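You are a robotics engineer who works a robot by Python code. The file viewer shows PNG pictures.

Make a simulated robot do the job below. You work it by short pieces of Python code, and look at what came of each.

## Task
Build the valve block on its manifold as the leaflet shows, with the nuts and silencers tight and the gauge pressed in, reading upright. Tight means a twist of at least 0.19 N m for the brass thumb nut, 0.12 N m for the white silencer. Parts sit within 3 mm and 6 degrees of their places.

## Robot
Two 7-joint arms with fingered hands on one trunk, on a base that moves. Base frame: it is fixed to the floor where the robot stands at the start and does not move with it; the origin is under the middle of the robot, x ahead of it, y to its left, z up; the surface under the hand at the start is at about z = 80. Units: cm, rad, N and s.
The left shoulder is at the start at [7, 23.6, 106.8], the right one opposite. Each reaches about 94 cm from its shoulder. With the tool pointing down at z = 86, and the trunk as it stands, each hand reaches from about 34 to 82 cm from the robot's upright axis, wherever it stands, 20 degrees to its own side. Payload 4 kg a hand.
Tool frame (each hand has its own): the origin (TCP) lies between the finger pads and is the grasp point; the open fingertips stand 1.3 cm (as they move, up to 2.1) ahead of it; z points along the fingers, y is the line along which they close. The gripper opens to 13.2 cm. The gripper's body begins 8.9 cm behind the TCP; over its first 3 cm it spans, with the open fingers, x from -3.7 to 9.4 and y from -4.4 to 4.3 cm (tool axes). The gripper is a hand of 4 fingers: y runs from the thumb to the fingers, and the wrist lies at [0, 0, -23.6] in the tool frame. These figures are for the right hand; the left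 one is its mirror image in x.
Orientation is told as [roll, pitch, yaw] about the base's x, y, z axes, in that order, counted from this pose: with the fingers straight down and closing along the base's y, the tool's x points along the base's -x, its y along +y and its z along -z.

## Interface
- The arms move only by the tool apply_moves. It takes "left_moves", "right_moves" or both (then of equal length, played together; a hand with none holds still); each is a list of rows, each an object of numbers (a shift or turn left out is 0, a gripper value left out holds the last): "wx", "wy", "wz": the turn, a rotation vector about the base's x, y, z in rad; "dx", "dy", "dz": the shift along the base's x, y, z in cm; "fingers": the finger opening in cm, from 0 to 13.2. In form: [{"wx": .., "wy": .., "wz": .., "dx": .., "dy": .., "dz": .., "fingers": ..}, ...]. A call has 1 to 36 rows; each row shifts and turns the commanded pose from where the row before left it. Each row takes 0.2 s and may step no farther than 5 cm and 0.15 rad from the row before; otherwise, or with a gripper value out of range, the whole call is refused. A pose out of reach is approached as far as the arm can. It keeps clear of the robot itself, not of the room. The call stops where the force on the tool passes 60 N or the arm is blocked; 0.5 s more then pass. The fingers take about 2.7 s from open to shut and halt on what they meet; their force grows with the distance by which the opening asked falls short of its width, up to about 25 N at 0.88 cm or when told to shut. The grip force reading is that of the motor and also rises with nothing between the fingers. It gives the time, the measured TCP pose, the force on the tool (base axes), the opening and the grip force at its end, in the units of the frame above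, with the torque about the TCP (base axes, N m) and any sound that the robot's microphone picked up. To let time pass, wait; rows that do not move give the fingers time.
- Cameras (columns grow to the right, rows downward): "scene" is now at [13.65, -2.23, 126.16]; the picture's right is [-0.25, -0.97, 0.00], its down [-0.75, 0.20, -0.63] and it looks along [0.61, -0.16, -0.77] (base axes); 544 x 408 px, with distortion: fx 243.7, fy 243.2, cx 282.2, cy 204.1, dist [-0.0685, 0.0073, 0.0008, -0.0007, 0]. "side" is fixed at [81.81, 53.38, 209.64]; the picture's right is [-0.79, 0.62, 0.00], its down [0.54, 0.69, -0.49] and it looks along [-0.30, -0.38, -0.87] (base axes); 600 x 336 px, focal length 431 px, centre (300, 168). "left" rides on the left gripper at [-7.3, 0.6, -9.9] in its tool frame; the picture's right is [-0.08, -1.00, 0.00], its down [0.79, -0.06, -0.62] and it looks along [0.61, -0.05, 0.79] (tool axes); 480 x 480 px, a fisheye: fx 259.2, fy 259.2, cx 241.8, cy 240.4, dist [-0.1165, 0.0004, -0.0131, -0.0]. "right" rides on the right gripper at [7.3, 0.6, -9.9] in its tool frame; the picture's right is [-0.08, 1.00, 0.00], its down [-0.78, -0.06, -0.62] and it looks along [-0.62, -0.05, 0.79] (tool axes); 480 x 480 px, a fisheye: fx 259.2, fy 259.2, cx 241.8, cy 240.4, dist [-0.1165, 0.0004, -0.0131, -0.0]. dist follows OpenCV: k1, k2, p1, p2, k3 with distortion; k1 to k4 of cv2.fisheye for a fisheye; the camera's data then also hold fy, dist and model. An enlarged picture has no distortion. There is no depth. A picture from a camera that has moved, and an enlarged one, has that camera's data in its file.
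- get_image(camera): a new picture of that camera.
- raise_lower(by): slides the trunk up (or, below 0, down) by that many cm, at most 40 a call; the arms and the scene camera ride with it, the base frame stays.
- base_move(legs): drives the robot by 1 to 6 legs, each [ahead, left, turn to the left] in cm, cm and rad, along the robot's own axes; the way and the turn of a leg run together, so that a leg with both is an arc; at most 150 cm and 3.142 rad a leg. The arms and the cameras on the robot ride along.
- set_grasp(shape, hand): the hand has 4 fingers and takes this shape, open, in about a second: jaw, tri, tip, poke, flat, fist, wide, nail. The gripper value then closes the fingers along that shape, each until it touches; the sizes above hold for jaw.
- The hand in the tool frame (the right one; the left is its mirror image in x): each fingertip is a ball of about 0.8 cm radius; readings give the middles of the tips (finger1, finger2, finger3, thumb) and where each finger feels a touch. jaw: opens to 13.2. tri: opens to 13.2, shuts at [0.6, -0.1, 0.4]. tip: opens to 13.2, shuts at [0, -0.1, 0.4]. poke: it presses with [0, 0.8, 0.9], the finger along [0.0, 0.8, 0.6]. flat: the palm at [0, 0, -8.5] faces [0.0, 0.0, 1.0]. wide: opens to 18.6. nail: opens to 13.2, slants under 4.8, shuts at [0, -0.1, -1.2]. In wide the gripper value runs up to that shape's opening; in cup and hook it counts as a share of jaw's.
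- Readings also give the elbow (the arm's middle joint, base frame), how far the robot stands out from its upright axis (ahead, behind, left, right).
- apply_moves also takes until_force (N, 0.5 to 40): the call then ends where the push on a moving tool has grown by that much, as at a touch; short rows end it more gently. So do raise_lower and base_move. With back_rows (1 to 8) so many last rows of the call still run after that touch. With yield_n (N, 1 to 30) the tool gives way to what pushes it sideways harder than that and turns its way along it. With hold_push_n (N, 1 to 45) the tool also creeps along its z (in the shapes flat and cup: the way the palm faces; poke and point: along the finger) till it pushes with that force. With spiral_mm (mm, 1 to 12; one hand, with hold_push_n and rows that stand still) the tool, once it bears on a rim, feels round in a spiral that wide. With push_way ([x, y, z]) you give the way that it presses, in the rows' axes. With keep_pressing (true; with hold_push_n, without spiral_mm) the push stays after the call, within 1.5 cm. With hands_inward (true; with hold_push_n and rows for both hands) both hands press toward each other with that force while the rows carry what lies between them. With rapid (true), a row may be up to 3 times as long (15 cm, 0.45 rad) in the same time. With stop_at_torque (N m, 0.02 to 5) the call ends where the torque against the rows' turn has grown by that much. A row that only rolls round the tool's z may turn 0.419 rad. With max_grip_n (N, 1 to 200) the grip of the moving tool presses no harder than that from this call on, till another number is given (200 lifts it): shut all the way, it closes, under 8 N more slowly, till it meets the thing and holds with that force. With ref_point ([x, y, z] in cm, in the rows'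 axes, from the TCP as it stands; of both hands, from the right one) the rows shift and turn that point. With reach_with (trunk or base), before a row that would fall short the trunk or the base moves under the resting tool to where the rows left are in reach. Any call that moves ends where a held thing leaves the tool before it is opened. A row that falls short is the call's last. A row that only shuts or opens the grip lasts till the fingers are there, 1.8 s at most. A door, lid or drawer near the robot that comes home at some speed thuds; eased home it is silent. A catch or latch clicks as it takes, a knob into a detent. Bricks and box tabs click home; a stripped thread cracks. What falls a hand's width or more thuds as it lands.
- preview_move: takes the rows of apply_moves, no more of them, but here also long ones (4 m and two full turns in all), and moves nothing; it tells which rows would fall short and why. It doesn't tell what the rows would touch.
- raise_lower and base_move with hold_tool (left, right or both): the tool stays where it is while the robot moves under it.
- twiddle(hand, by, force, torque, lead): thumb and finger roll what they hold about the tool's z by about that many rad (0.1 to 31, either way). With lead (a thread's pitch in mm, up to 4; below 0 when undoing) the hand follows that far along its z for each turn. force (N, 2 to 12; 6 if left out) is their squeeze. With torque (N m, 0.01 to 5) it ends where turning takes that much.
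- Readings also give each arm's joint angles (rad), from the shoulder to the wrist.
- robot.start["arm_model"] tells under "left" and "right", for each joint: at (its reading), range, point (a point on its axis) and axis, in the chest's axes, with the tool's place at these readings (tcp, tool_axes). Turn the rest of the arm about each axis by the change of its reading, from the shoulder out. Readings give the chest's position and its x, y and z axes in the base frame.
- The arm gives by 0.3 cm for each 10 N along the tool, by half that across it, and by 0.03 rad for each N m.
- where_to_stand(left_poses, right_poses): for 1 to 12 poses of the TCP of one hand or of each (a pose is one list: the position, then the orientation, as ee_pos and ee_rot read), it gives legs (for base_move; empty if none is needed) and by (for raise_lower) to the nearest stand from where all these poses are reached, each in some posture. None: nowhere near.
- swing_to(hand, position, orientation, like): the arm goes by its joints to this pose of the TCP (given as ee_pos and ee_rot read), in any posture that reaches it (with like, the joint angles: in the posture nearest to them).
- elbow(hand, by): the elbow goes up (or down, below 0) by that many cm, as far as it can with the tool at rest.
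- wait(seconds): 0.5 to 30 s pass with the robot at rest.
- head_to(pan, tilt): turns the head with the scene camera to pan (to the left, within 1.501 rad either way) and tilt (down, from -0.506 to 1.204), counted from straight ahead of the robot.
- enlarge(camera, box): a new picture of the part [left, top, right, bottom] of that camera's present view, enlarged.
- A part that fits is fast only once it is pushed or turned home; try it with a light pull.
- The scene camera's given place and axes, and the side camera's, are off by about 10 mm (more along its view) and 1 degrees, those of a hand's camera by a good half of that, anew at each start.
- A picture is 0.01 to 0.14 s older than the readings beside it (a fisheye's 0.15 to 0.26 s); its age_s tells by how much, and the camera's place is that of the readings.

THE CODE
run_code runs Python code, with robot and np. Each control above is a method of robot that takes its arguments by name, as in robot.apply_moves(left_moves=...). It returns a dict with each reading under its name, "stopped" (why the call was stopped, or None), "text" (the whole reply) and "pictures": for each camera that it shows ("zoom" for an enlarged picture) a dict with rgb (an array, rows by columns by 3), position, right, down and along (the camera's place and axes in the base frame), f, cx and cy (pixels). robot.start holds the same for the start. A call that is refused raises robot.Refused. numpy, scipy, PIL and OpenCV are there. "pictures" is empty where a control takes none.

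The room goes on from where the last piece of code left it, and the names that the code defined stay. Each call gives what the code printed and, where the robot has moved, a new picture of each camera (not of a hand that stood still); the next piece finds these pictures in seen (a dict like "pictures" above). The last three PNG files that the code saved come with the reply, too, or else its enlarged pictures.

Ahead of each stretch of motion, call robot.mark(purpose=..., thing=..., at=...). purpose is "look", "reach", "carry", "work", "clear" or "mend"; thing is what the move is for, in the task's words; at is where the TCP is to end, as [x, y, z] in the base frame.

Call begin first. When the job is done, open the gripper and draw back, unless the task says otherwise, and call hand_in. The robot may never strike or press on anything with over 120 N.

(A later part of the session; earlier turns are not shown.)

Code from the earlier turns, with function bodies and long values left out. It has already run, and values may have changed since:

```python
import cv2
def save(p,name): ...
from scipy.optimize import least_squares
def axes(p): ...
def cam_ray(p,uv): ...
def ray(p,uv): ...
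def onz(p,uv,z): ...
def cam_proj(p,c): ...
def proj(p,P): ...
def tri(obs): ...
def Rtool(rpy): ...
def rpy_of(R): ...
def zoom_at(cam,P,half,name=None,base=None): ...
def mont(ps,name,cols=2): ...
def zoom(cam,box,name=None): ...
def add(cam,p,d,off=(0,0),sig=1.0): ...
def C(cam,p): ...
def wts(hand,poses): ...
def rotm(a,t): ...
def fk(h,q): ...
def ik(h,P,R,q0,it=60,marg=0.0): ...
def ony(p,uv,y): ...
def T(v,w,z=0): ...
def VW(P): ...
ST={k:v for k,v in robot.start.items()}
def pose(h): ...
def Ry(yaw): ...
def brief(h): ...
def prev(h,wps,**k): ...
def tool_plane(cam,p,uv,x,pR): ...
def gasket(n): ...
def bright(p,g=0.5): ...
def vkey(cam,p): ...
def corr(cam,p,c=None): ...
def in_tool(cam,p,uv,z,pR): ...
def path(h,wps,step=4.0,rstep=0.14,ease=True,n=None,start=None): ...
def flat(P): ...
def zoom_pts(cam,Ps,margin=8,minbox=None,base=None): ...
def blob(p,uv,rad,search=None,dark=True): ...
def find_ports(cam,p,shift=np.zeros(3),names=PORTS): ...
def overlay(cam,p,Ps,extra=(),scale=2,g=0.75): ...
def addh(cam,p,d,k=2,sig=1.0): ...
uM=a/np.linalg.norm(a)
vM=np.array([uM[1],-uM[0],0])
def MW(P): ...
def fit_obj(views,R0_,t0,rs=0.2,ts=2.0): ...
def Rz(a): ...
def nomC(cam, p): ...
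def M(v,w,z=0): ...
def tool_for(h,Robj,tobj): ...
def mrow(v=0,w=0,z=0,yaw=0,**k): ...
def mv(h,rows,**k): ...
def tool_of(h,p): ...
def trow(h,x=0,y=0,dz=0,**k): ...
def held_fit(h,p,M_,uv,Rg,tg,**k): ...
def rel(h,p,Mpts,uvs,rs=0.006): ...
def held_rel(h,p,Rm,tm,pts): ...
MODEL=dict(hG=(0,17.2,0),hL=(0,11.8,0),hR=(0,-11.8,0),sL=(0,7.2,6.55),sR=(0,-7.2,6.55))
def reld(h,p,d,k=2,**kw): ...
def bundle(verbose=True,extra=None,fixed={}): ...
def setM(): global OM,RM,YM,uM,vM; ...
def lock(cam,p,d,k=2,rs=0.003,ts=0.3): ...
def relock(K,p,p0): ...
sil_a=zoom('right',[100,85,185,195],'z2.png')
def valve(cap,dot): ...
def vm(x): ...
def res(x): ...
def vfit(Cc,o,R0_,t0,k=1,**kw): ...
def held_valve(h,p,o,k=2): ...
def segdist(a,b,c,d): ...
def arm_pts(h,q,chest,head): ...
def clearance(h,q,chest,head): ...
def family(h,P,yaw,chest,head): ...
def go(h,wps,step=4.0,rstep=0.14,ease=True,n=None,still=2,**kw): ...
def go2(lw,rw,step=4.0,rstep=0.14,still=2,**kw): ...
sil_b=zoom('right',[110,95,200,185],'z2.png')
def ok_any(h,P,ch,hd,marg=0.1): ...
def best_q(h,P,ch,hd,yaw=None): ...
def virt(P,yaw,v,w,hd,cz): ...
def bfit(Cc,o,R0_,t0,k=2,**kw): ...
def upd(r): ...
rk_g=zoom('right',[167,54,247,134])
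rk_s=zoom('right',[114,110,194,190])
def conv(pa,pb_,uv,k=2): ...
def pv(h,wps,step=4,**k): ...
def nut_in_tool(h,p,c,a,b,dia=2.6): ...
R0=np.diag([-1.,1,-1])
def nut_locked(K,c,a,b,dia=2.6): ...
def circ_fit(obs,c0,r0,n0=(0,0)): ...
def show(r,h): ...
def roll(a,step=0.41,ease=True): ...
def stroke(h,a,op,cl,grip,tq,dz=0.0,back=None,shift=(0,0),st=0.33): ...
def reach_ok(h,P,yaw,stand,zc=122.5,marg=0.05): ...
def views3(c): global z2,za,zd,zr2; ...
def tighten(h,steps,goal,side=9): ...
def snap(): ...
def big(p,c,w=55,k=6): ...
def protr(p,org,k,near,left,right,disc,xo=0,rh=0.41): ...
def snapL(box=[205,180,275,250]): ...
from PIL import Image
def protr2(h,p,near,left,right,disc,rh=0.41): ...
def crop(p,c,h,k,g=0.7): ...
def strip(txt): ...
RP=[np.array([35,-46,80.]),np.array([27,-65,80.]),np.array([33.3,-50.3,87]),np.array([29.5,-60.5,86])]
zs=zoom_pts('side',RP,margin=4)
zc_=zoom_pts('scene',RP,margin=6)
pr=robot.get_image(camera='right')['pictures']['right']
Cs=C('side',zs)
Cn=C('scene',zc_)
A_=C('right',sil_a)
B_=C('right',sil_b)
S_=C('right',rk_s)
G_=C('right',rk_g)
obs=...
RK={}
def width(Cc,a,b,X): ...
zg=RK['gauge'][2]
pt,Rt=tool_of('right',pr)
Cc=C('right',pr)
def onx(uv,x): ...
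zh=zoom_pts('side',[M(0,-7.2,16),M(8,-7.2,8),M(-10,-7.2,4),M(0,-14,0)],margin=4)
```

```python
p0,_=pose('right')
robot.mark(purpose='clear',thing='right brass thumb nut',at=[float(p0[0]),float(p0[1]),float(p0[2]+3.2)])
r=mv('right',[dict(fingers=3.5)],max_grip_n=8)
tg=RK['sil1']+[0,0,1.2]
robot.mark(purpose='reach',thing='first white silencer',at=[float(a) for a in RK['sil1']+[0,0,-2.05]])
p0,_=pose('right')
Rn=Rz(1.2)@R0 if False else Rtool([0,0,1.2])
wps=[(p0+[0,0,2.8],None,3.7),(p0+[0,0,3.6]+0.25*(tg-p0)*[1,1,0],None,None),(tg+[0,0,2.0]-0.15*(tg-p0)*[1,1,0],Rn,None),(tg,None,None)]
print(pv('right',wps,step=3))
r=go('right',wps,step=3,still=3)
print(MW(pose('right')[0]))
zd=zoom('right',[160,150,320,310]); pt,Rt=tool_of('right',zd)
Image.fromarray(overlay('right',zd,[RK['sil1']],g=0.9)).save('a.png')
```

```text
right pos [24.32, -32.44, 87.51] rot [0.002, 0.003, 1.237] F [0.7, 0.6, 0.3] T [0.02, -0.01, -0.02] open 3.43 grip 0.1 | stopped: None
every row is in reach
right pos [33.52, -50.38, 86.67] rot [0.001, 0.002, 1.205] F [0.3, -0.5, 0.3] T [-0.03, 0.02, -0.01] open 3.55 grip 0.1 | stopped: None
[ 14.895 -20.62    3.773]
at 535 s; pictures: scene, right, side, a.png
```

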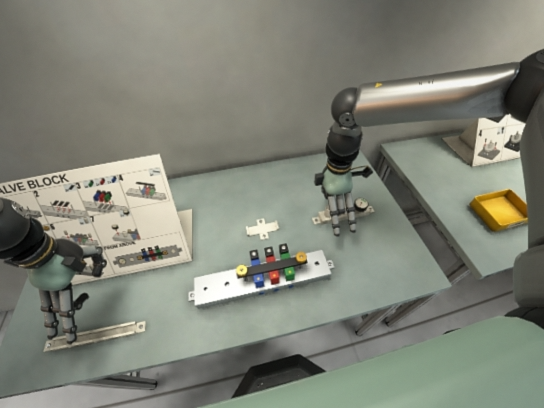

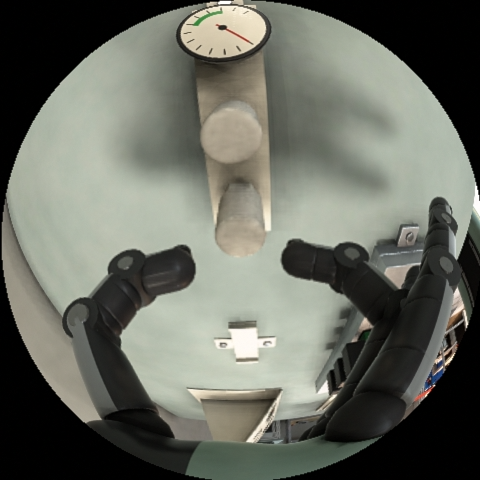

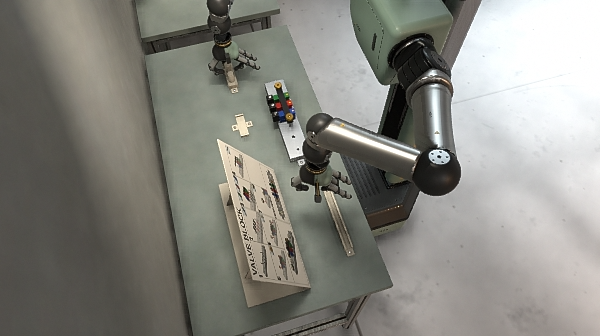

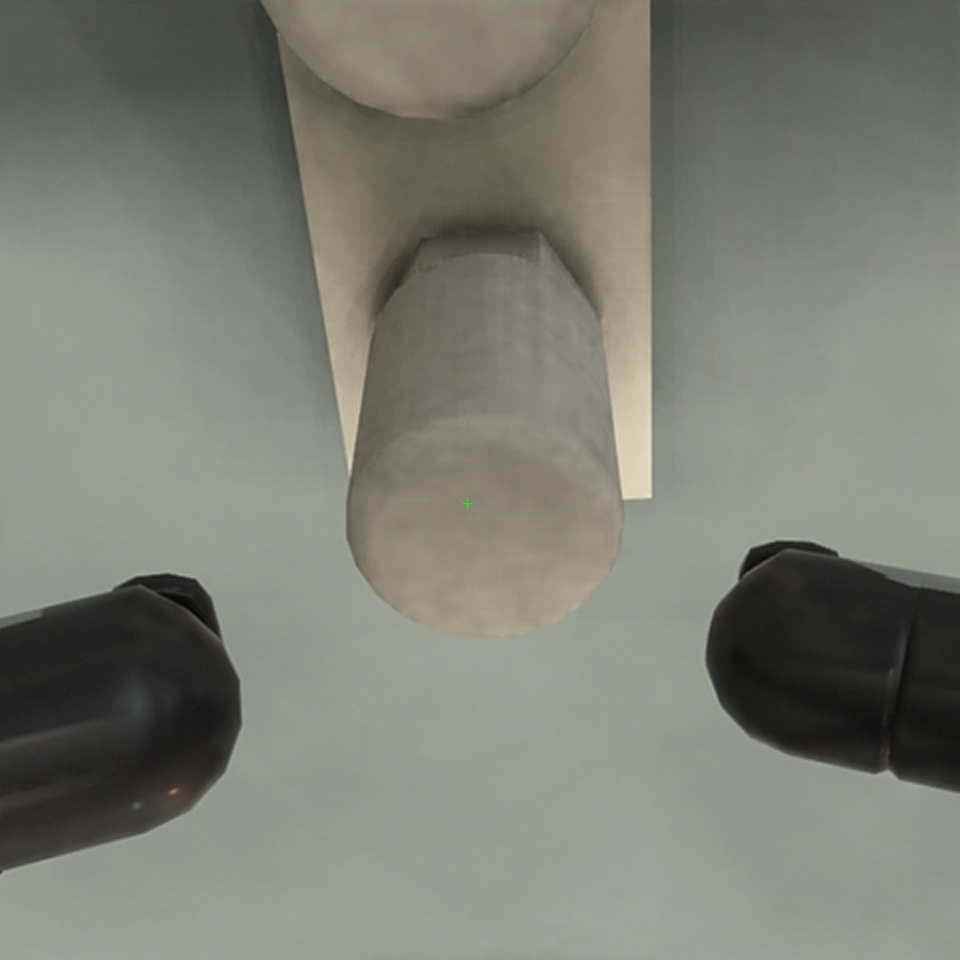

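```python
pt,Rt=tool_of('right',zd)
for d in (2.35,2.4,2.45): print(d,nut_in_tool('right',zd,(486,527),(347,520),(624,520),dia=d))
print(Rt.T@(RK['sil1']-pt), pt)
zS1=zd
zS1b=zoom('right',[150,0,310,170]); Image.fromarray(overlay('right',zS1b,[RK['sil2'],RK['gauge']],g=0.9)).save('a.png')
zs=zoom_pts('side',RP,margin=4); Image.fromarray(overlay('side',zs,[pose('right')[0]+pose('right')[1]@np.array(t) for t in ST['right_fingertips']],g=0.9)).save('b.png')
```

```text
2.35 [0.303 0.23  0.401]
2.4 [0.151 0.217 0.603]
2.45 [-0.001  0.203  0.805]
[-0.013  0.026  1.196] [ 33.596 -50.489  86.7  ]
at 535 s; pictures: a.png, b.png
```

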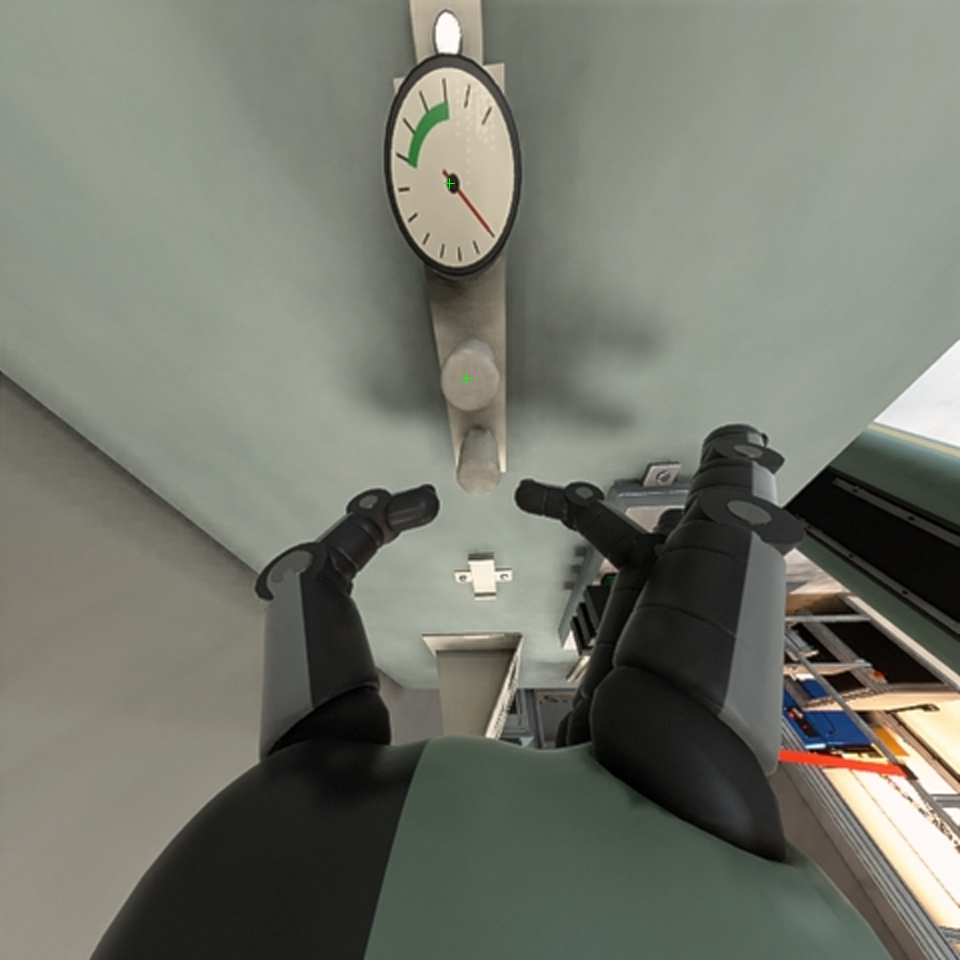

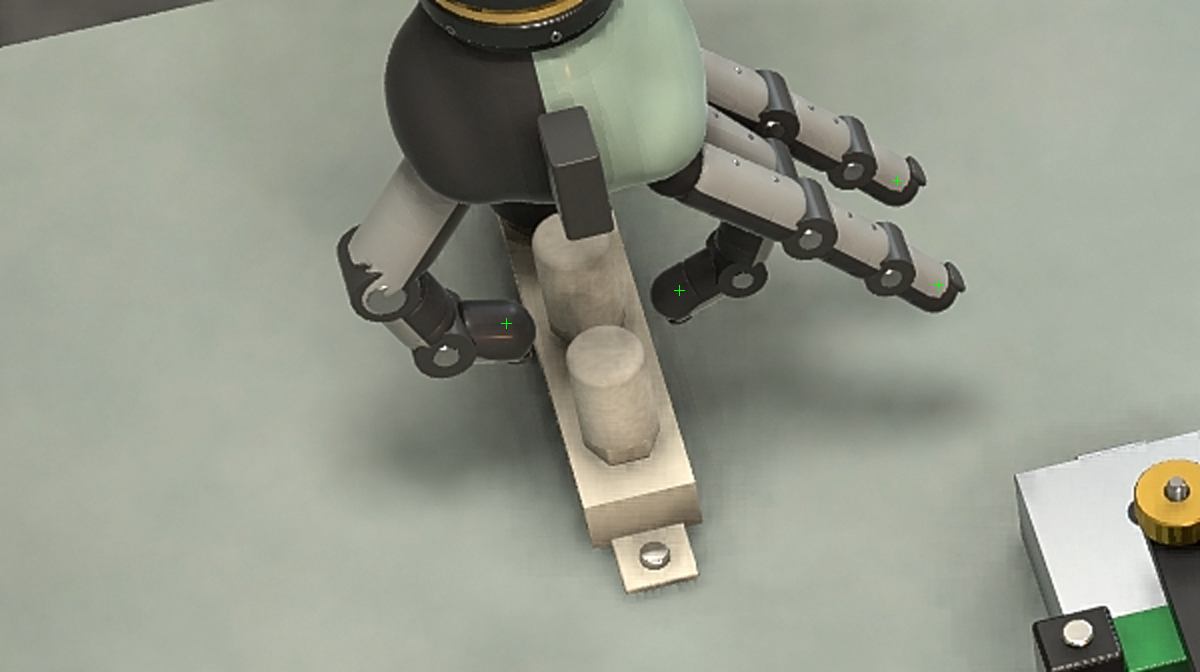

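```python
pp,RR=pose('right')
def in_tool(Cc,pt,Rt):
    q=dict(Cc); q['position']=Rt.T@(np.array(Cc['position'])-pt); q['right'],q['down'],q['along']=(Rt.T@axes(Cc)).T; return q
CR=in_tool(C('right',zS1),*tool_of('right',zS1)); CS=in_tool(C('side',zs),pp,RR)
X,e=tri([(CR,(486/2,524/2)),(CS,((605+1)/2,(355-5)/2))]); print(X,e)
print(width(CR,(347/2,520/2),(624/2,520/2),X))
# draw a model silencer
def sil_draw(im,Cc,top,ax=np.array([0,0,1.]),r=1.22,H=3.6,col=(0,255,0),k=2):
    a=np.cross(ax,[1,0,0]); a/=np.linalg.norm(a); b=np.cross(ax,a)
    for h,rr in ((0.0,r-0.15),(0.15,r),(H-0.6,r),(H,r)):
        ring=np.array([top+ax*h+rr*(np.cos(t)*a+np.sin(t)*b) for t in np.linspace(0,2*np.pi,48)])
        cv2.polylines(im,[np.round(proj(Cc,ring)*k).astype(np.int32)],True,col,1)
    return im
Image.fromarray(sil_draw(overlay('right',zS1,[],g=0.8),CR,X)).save('a.png')
```

```text
[0.041 0.106 0.802] [np.float64(0.09995774124855487), np.float64(0.09995774124855632)]
2.441867885483727
at 535 s; pictures: a.png
```

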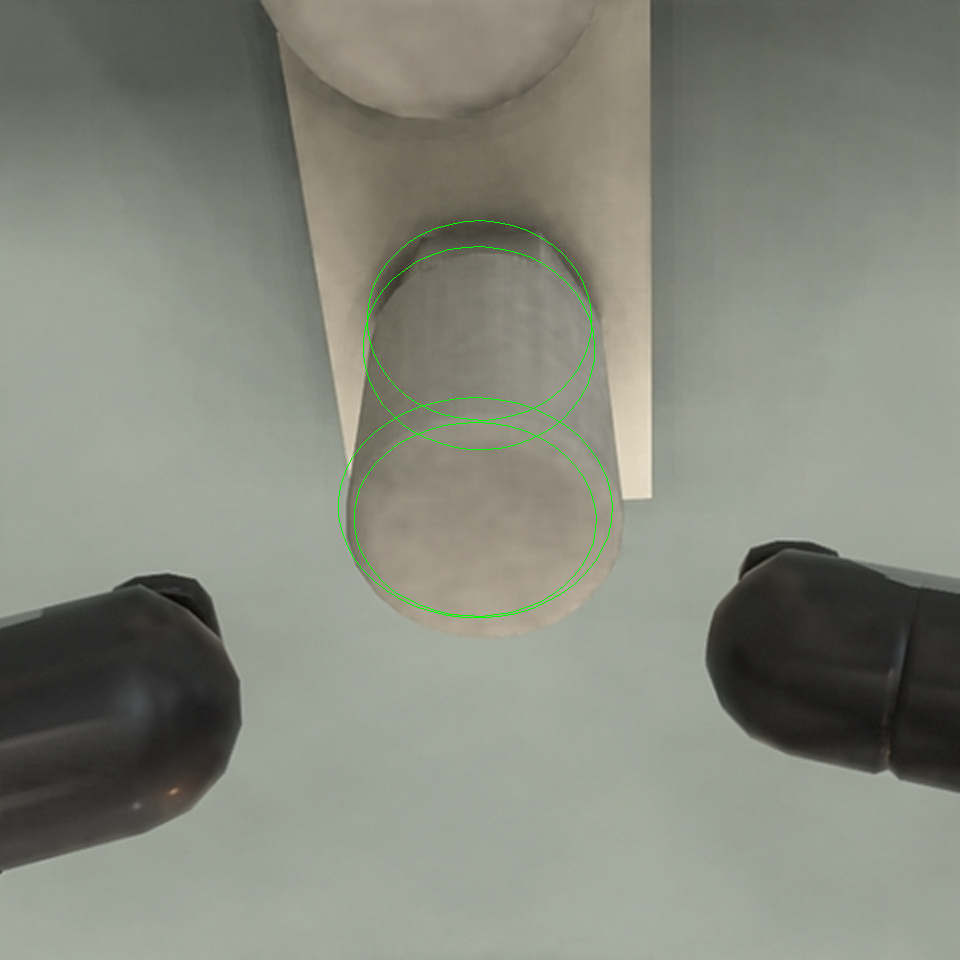

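```python
r=mv('right',[trow('right',-0.02,0.08,-0.8),trow('right',-0.01,0.06,-1.2),dict(dz=-0.8),{},{}],until_force=3)
print(MW(pose('right')[0]))
zd=zoom('right',[170,190,310,330]); CR2=in_tool(C('right',zd),*tool_of('right',zd))
Image.fromarray(sil_draw(overlay('right',zd,[],g=0.8),CR2,np.array([0,0.05,-2.1]))).save('a.png')
zs=zoom_pts('side',RP,margin=4); Image.fromarray(overlay('side',zs,[pose('right')[0]+pose('right')[1]@np.array(t) for t in ST['right_fingertips']],g=0.9)).save('b.png')
```

```text
right pos [33.5, -50.36, 83.75] rot [-0.001, 0.002, 1.209] F [-0.4, 0.5, 0.0] T [-0.01, -0.04, 0.01] open 3.55 grip 0.1 | stopped: None
[ 14.869 -20.608   0.853]
at 536 s; pictures: scene, right, side, a.png, b.png
```

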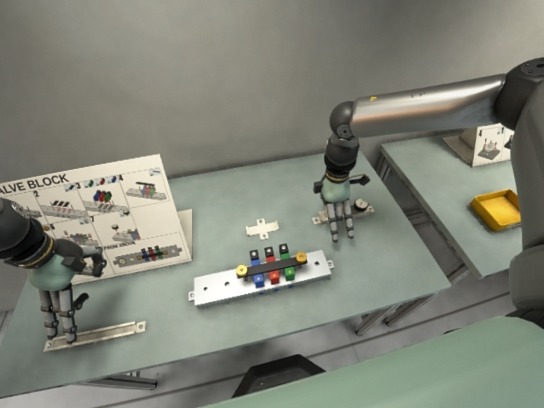

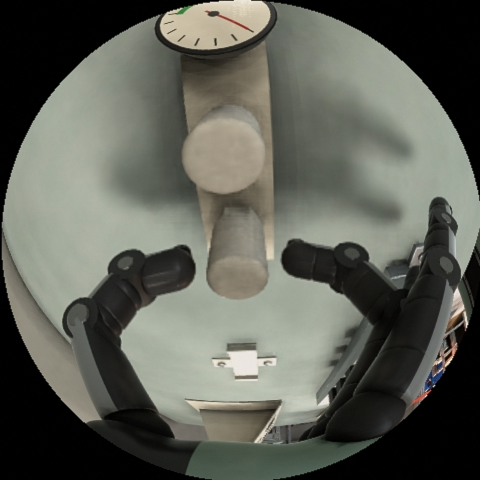

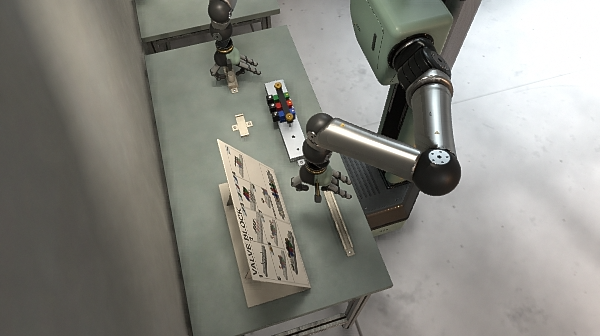

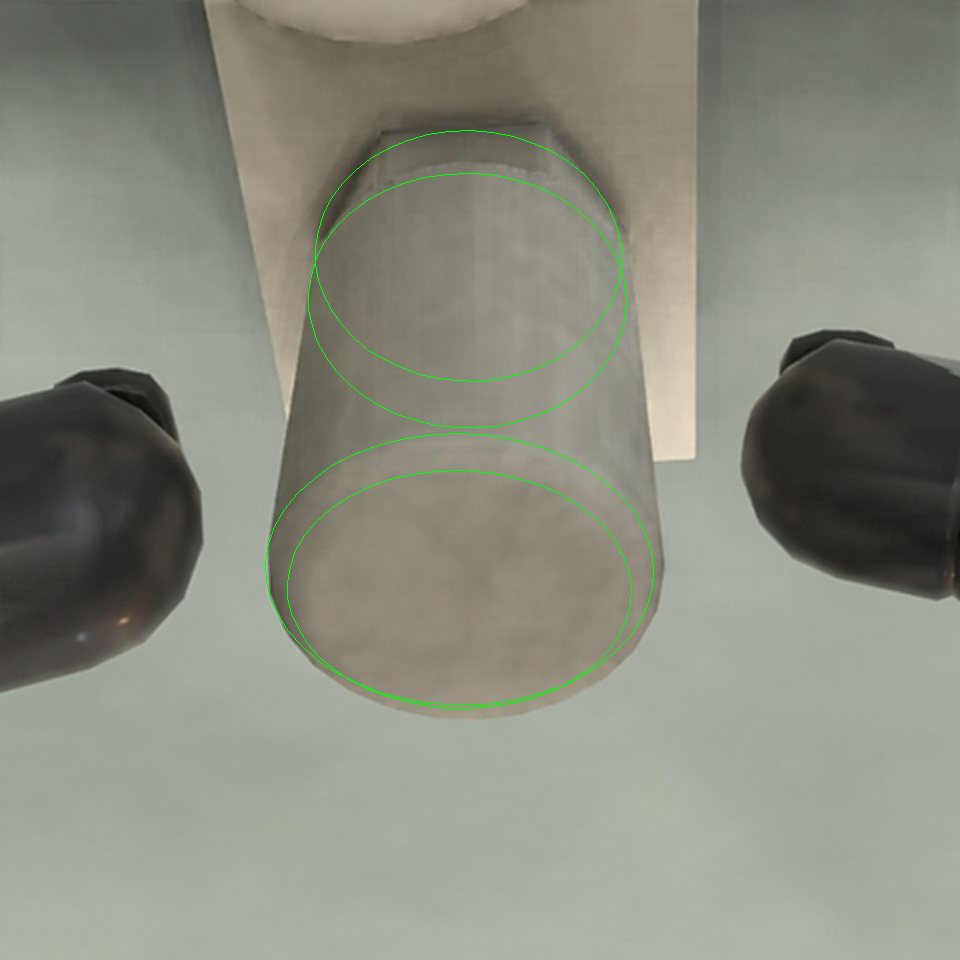

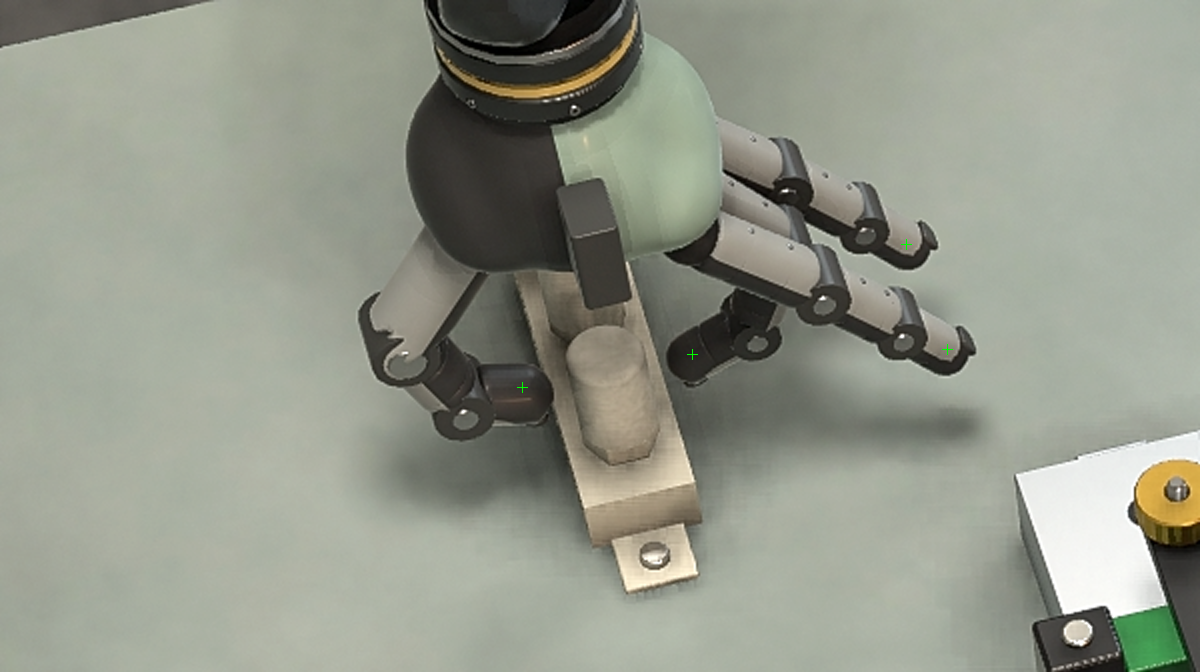

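```python
TT=np.linspace(0,2*np.pi,361)
def ringuv(Cc,c,ax,r):
    a=np.cross(ax,[1,0,0]); a/=np.linalg.norm(a); b=np.cross(ax,a)
    return proj(Cc,c+r*(np.cos(TT)[:,None]*a+np.sin(TT)[:,None]*b))*2
def sil_feat(Cc,top,ax,r,Hc,e=0.15):
    # rounded top edge as three rings
    rs=[ringuv(Cc,top+ax*e*(1-np.sin(t)),ax,r-e*(1-np.cos(t))) for t in (0,0.4,0.8,1.2,1.57)]
    U=np.vstack(rs); B=ringuv(Cc,top+ax*Hc,ax,r)
    return np.array([U[:,1].max(),U[:,0].min(),U[:,0].max(),B[:,1].min()])
p1,R1=tool_of('right',zS1); p2,R2=tool_of('right',zd); print(R2.T@(p2-p1))
def res(x):
    top=x[:3]; ax=np.array([0,0,1.])
    t1=R1.T@(p2+R2@top-p1)
    return np.concatenate([sil_feat(CR2,top,ax,x[3],x[4])-[719,268,664,163],sil_feat(CR,t1,ax,x[3],x[4])-[636,347,624,254]])
s=least_squares(res,[0,0,-2.1,1.22,3.0],diff_step=1e-3); print(s.x,s.fun)
for r_ in (1.2,1.25):
    s=least_squares(lambda x:res(np.array([*x[:3],r_,x[3]]))[:4],[0.01,0.01,-2.1,3.0]); print(r_,s.x,s.fun)
```

```text
[-0.086 -0.104  2.925]
[-0.123  0.147 -2.019  1.26   3.168] [ -0.733  10.787  10.307   0.373   1.157 -15.233 -14.863  -0.611]
1.2 [ 0.247  0.119 -2.368  3.027] [-0.  0.  0.  0.]
1.25 [-0.054  0.087 -2.085  3.151] [ 0. -0.  0. -0.]
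at 536 s; pictures: none, as the robot has not moved
```

```python
def res2(x):
    ax=np.array([0,0,1.]); top=x[:3]; t1=np.array([x[0]-0.04,x[5],x[2]+2.86])
    return np.concatenate([sil_feat(CR2,top,ax,x[3],x[4])-[719,268,664,163],sil_feat(CR,t1,ax,x[3],x[4])-[636,347,624,254]])
s=least_squares(res2,[0.01,0.01,-2.1,1.22,3.0,0.1]); print(s.x,s.fun.round(1))
r=mv('right',[trow('right',-0.07,0.04,0),dict(fingers=1.4),{}],max_grip_n=10)
print(r.get('right_touch'),r['right_fingertips'])
zd=zoom('right',[170,190,310,330]); CR2=in_tool(C('right',zd),*tool_of('right',zd))
Image.fromarray(sil_draw(overlay('right',zd,[],g=0.8),CR2,np.array([0,0.05,-2.08]),r=1.25,H=3.75)).save('a.png')
if np.linalg.norm(r['right_wrist_force'])<4 and r['right_opening']>1.8:
    robot.mark(purpose='carry',thing='first white silencer',at=[float(a) for a in M(0,-11.8,2.0)])
    r=mv('right',[dict(dz=0.4),dict(dz=0.7),dict(dz=0.8),dict(dz=0.8),dict(dz=0.6),{},{}],until_force=6)
    print(r.get('right_touch'),MW(pose('right')[0]))
    zd=zoom('right',[170,160,310,330]); CR2=in_tool(C('right',zd),*tool_of('right',zd))
    Image.fromarray(sil_draw(overlay('right',zd,[],g=0.8),CR2,np.array([0,0.05,-2.08]),r=1.25,H=3.75)).save('b.png')
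    zs=zoom_pts('side',RP,margin=4); Image.fromarray(overlay('side',zs,[],g=0.9)).save('c.png')
```

```text
[-0.125  0.08  -2.017  1.257  3.168  0.183] [-0.6  0.8 -0.8  1.4  1.2 -0.8  0.7 -2.3]
right pos [33.55, -50.09, 83.7] rot [-0.001, 0.002, 1.209] F [-1.0, -0.6, 0.4] T [0.0, -0.03, 0.01] open 1.97 grip 10.6 | stopped: None
[None, [0.06, 1.15, -1.12], None, [0.16, -1.48, -1.28]] [[2.31, 8.9, -0.16], [0.04, 1.55, -1.13], [-2.32, 8.86, -0.2], [-0.01, -2.03, -1.31]]
right pos [33.62, -50.16, 87.15] rot [-0.001, 0.002, 1.209] F [-0.6, 0.4, -0.4] T [0.01, -0.03, -0.02] open 1.97 grip 10.1 | stopped: None
[None, [0.05, 1.11, -1.06], None, [0.11, -1.41, -1.3]] [ 14.908 -20.378   4.253]
at 541 s; pictures: scene, right, side, a.png, b.png, c.png
```

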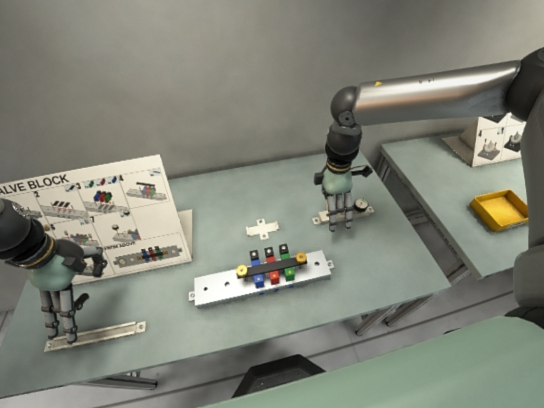

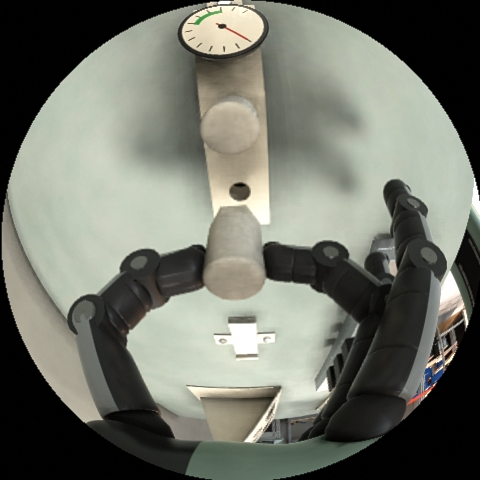

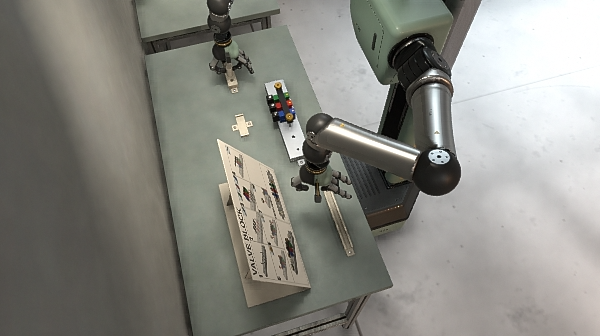

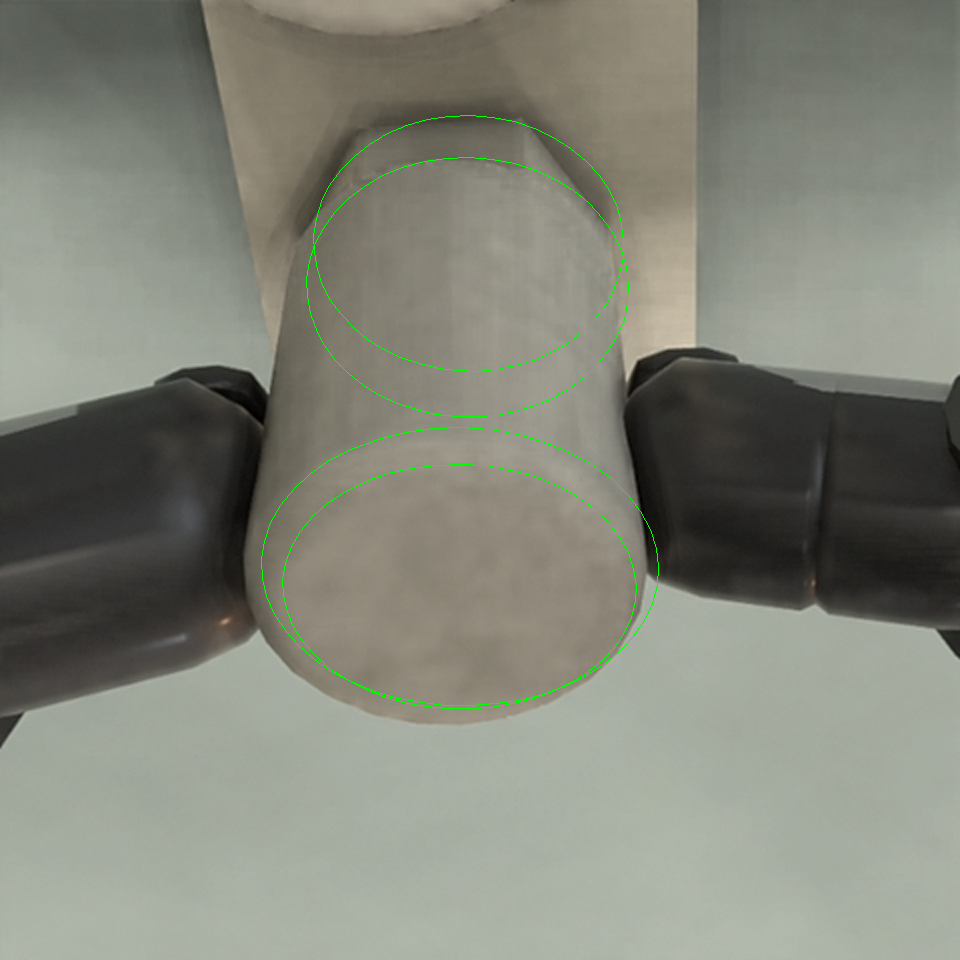

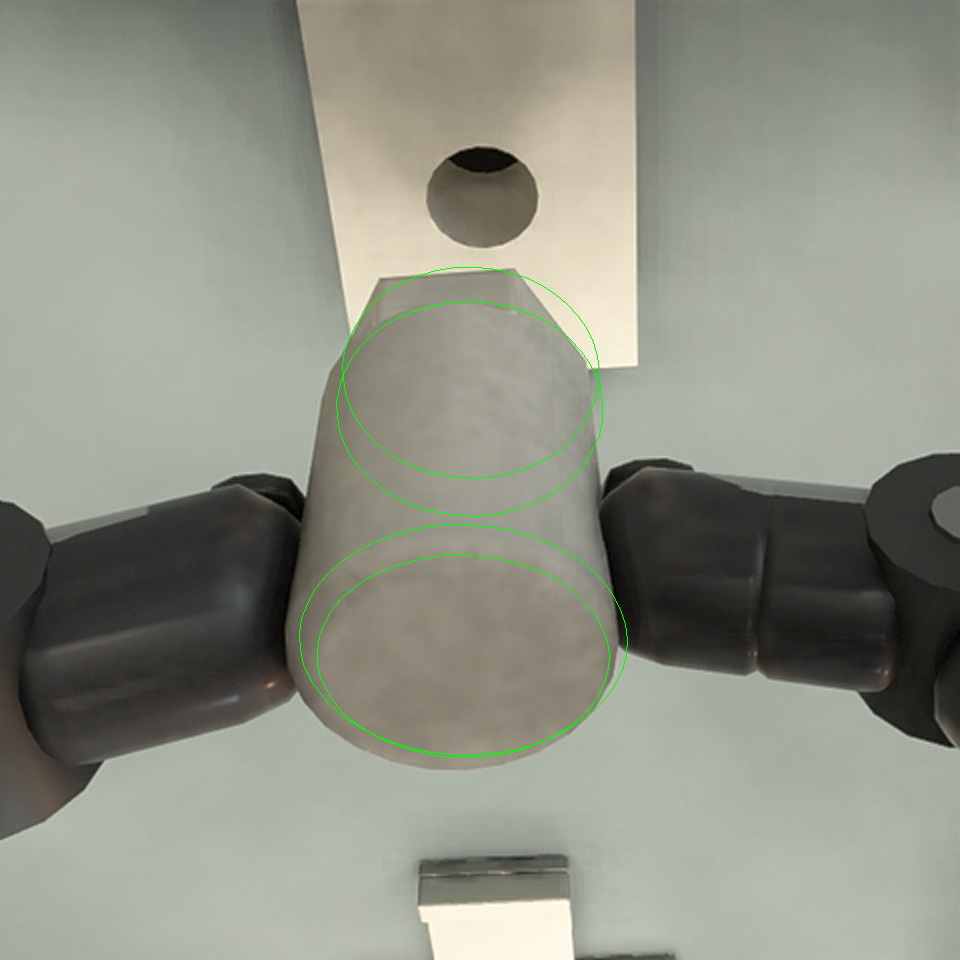

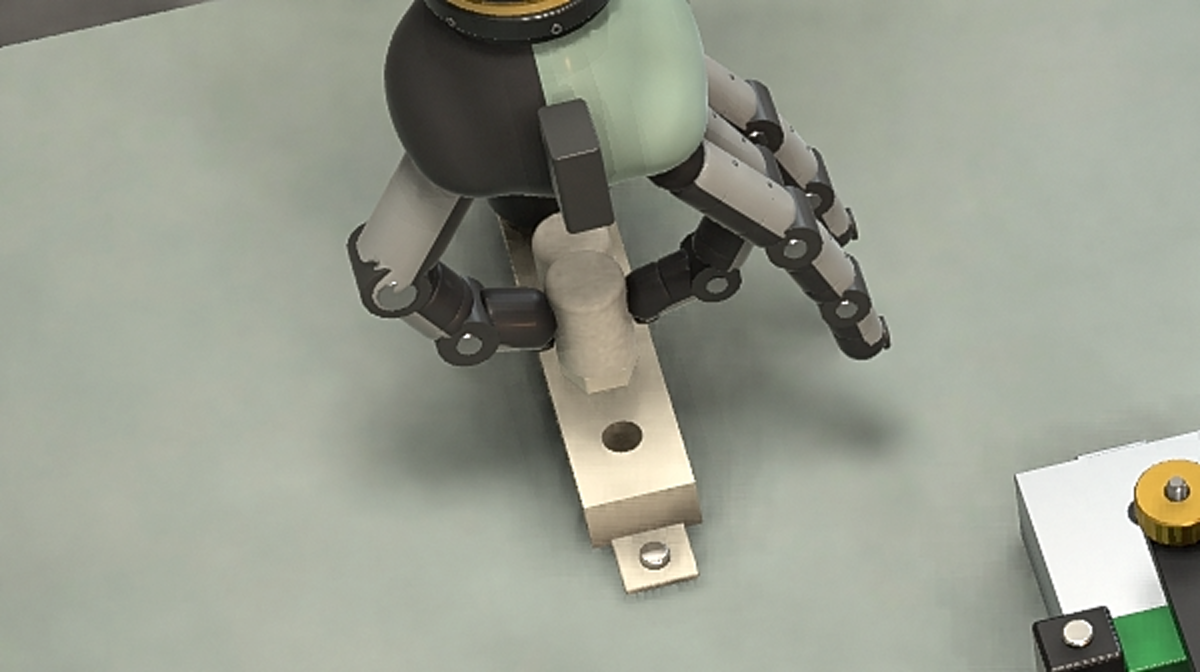

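```python
s=least_squares(lambda x:sil_feat(CR2,x[:3],np.array([np.sin(x[3]),0,np.cos(x[3])]),1.255,3.168)-[770,285,618,302],[0.01,0.01,-2.1,0.01]); print(s.x,s.fun.round(1))
tg=M(0,-11.8,3.75); p0,_=pose('right')
wps=[(p0+0.8*(tg-p0)*[1,1,0]+[0,0,0.3],Rtool([0,0,1.9]),None),(tg,Rtool([0,0,2.02]),None)]
print(pv('right',wps,step=3))
r=go('right',wps,step=2.5,still=3,until_force=None) if False else go('right',wps,step=2.5,still=3)
print(MW(pose('right')[0]),r.get('right_touch'))
zd=zoom('right',[160,150,320,310]); CR2=in_tool(C('right',zd),*tool_of('right',zd))
Image.fromarray(sil_draw(overlay('right',zd,[M(0,-11.8,0)],g=0.8),CR2,np.array([-0.05,-0.05,-2.08]),r=1.25,H=3.75)).save('a.png')
zn=zoom_pts('scene',[M(4,-15,0),M(-4,-15,0),M(4,5,5),M(-4,5,5),M(0,-12,6)],margin=4); Image.fromarray(overlay('scene',zn,[],g=0.8)).save('b.png')
zs=zoom_pts('side',[M(4,-15,0),M(-4,-15,0),M(4,5,5),M(-4,5,5),M(0,-12,6)],margin=4); Image.fromarray(overlay('side',zs,[],g=0.8)).save('c.png')
```

```text
[ 0.03  -0.031 -2.197  0.009] [-0.  0. -0. -0.]
every row is in reach
right pos [22.86, -36.6, 86.52] rot [0.0, -0.006, 2.016] F [0.4, 0.4, 0.0] T [0.02, 0.0, 0.02] open 1.97 grip 10.3 | stopped: None
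[ -0.041 -11.65    3.623] [None, [0.12, 1.17, -1.07], None, [0.15, -1.43, -1.3]]
at 543 s; pictures: scene, right, side, a.png, b.png, c.png
```

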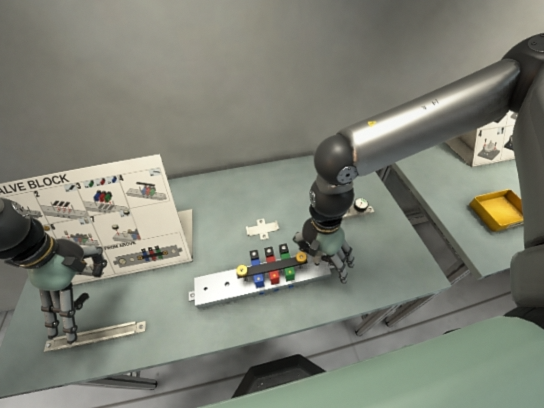

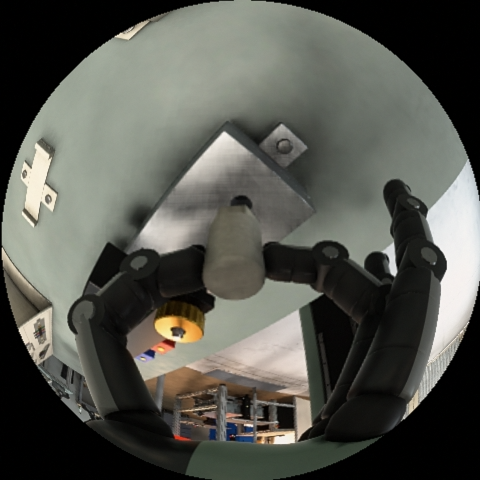

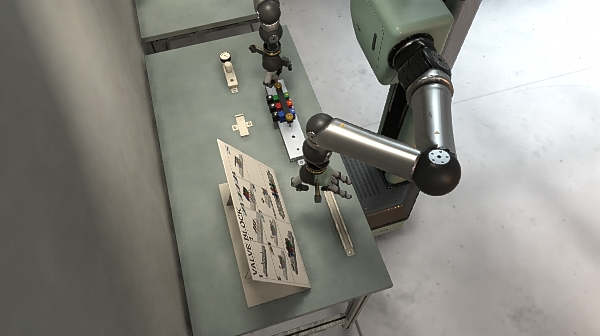

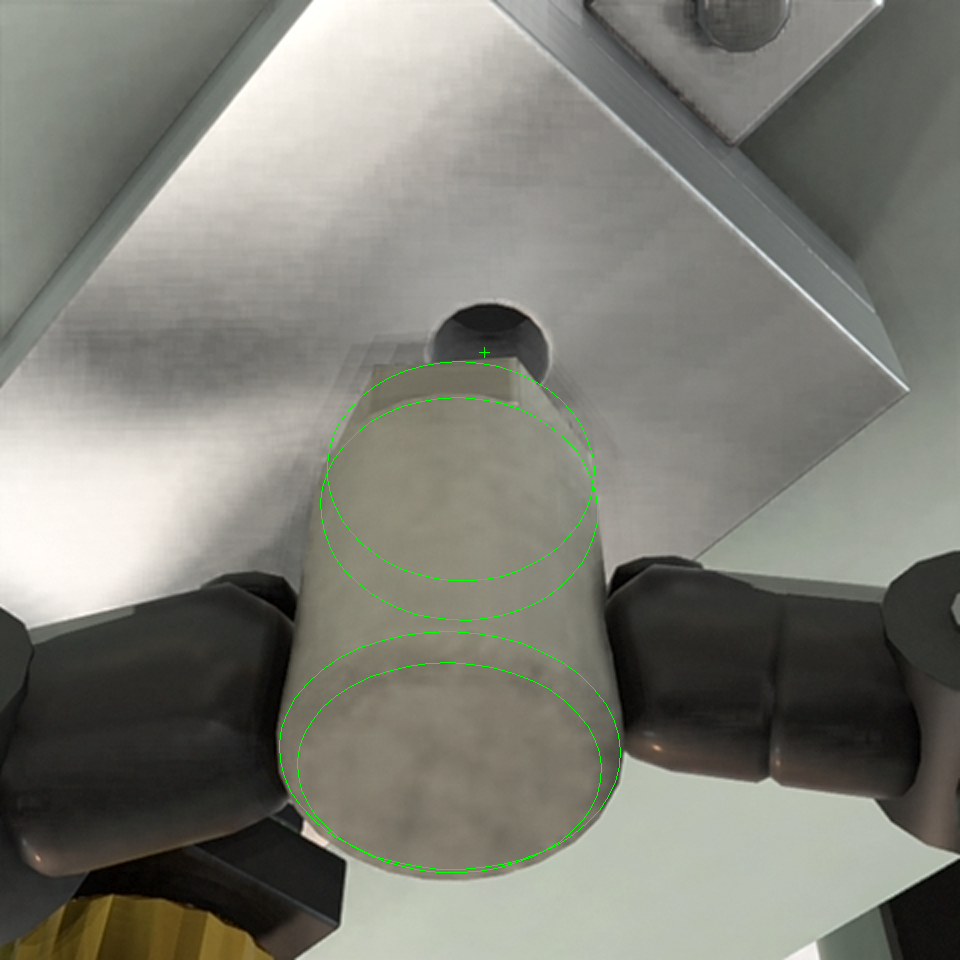

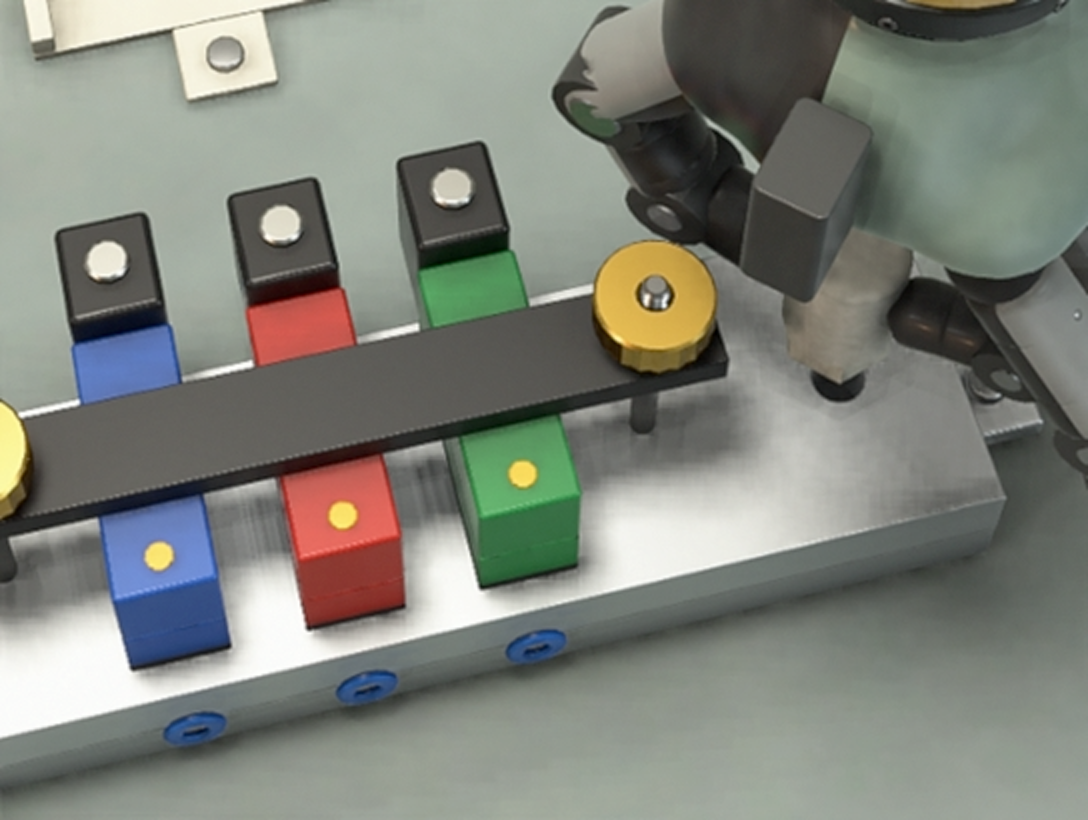

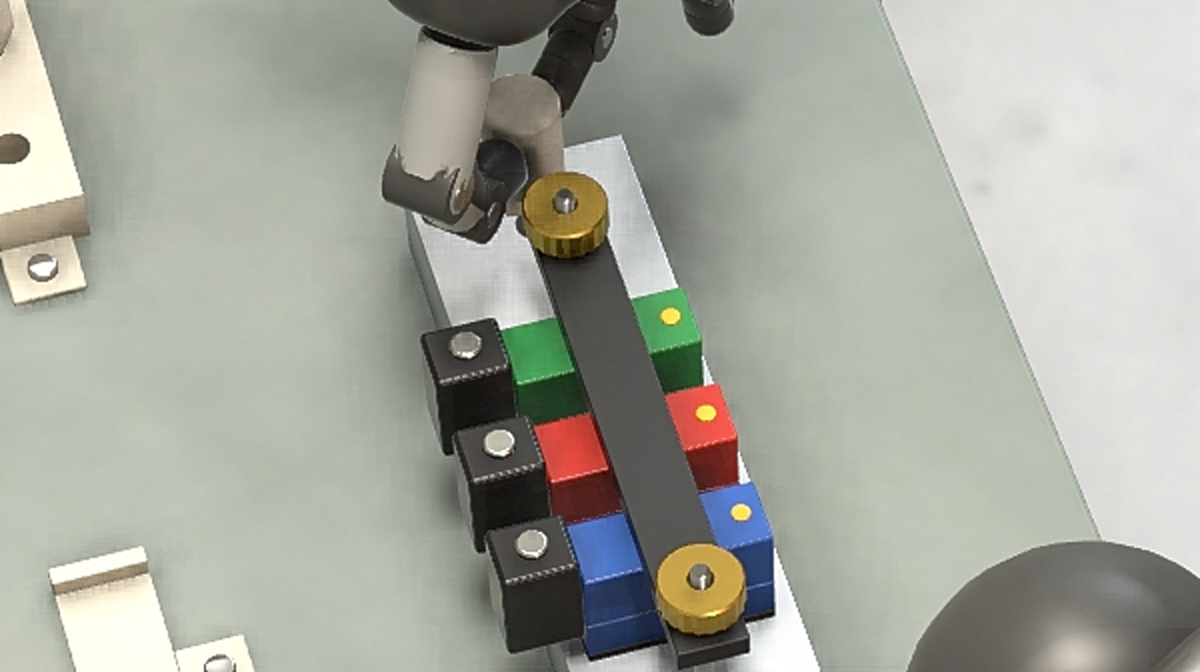

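```python
zw=zoom('right',[150,110,330,345]); Image.fromarray(overlay('right',zw,[M(*MODEL[k]) for k in ('cFR','cNR','hR','sR')],g=0.8)).save('a.png')
zq=zoom('right',[205,185,275,255]); Image.fromarray(overlay('right',zq,[],g=0.7)).save('b.png')
zn2=zoom_pts('scene',[M(0,-11.8,0),M(0,-11.8,6)],margin=2,minbox=[18,14]); Image.fromarray(overlay('scene',zn2,[],g=0.7)).save('c.png')
```

```text
at 543 s; pictures: a.png, b.png, c.png
```

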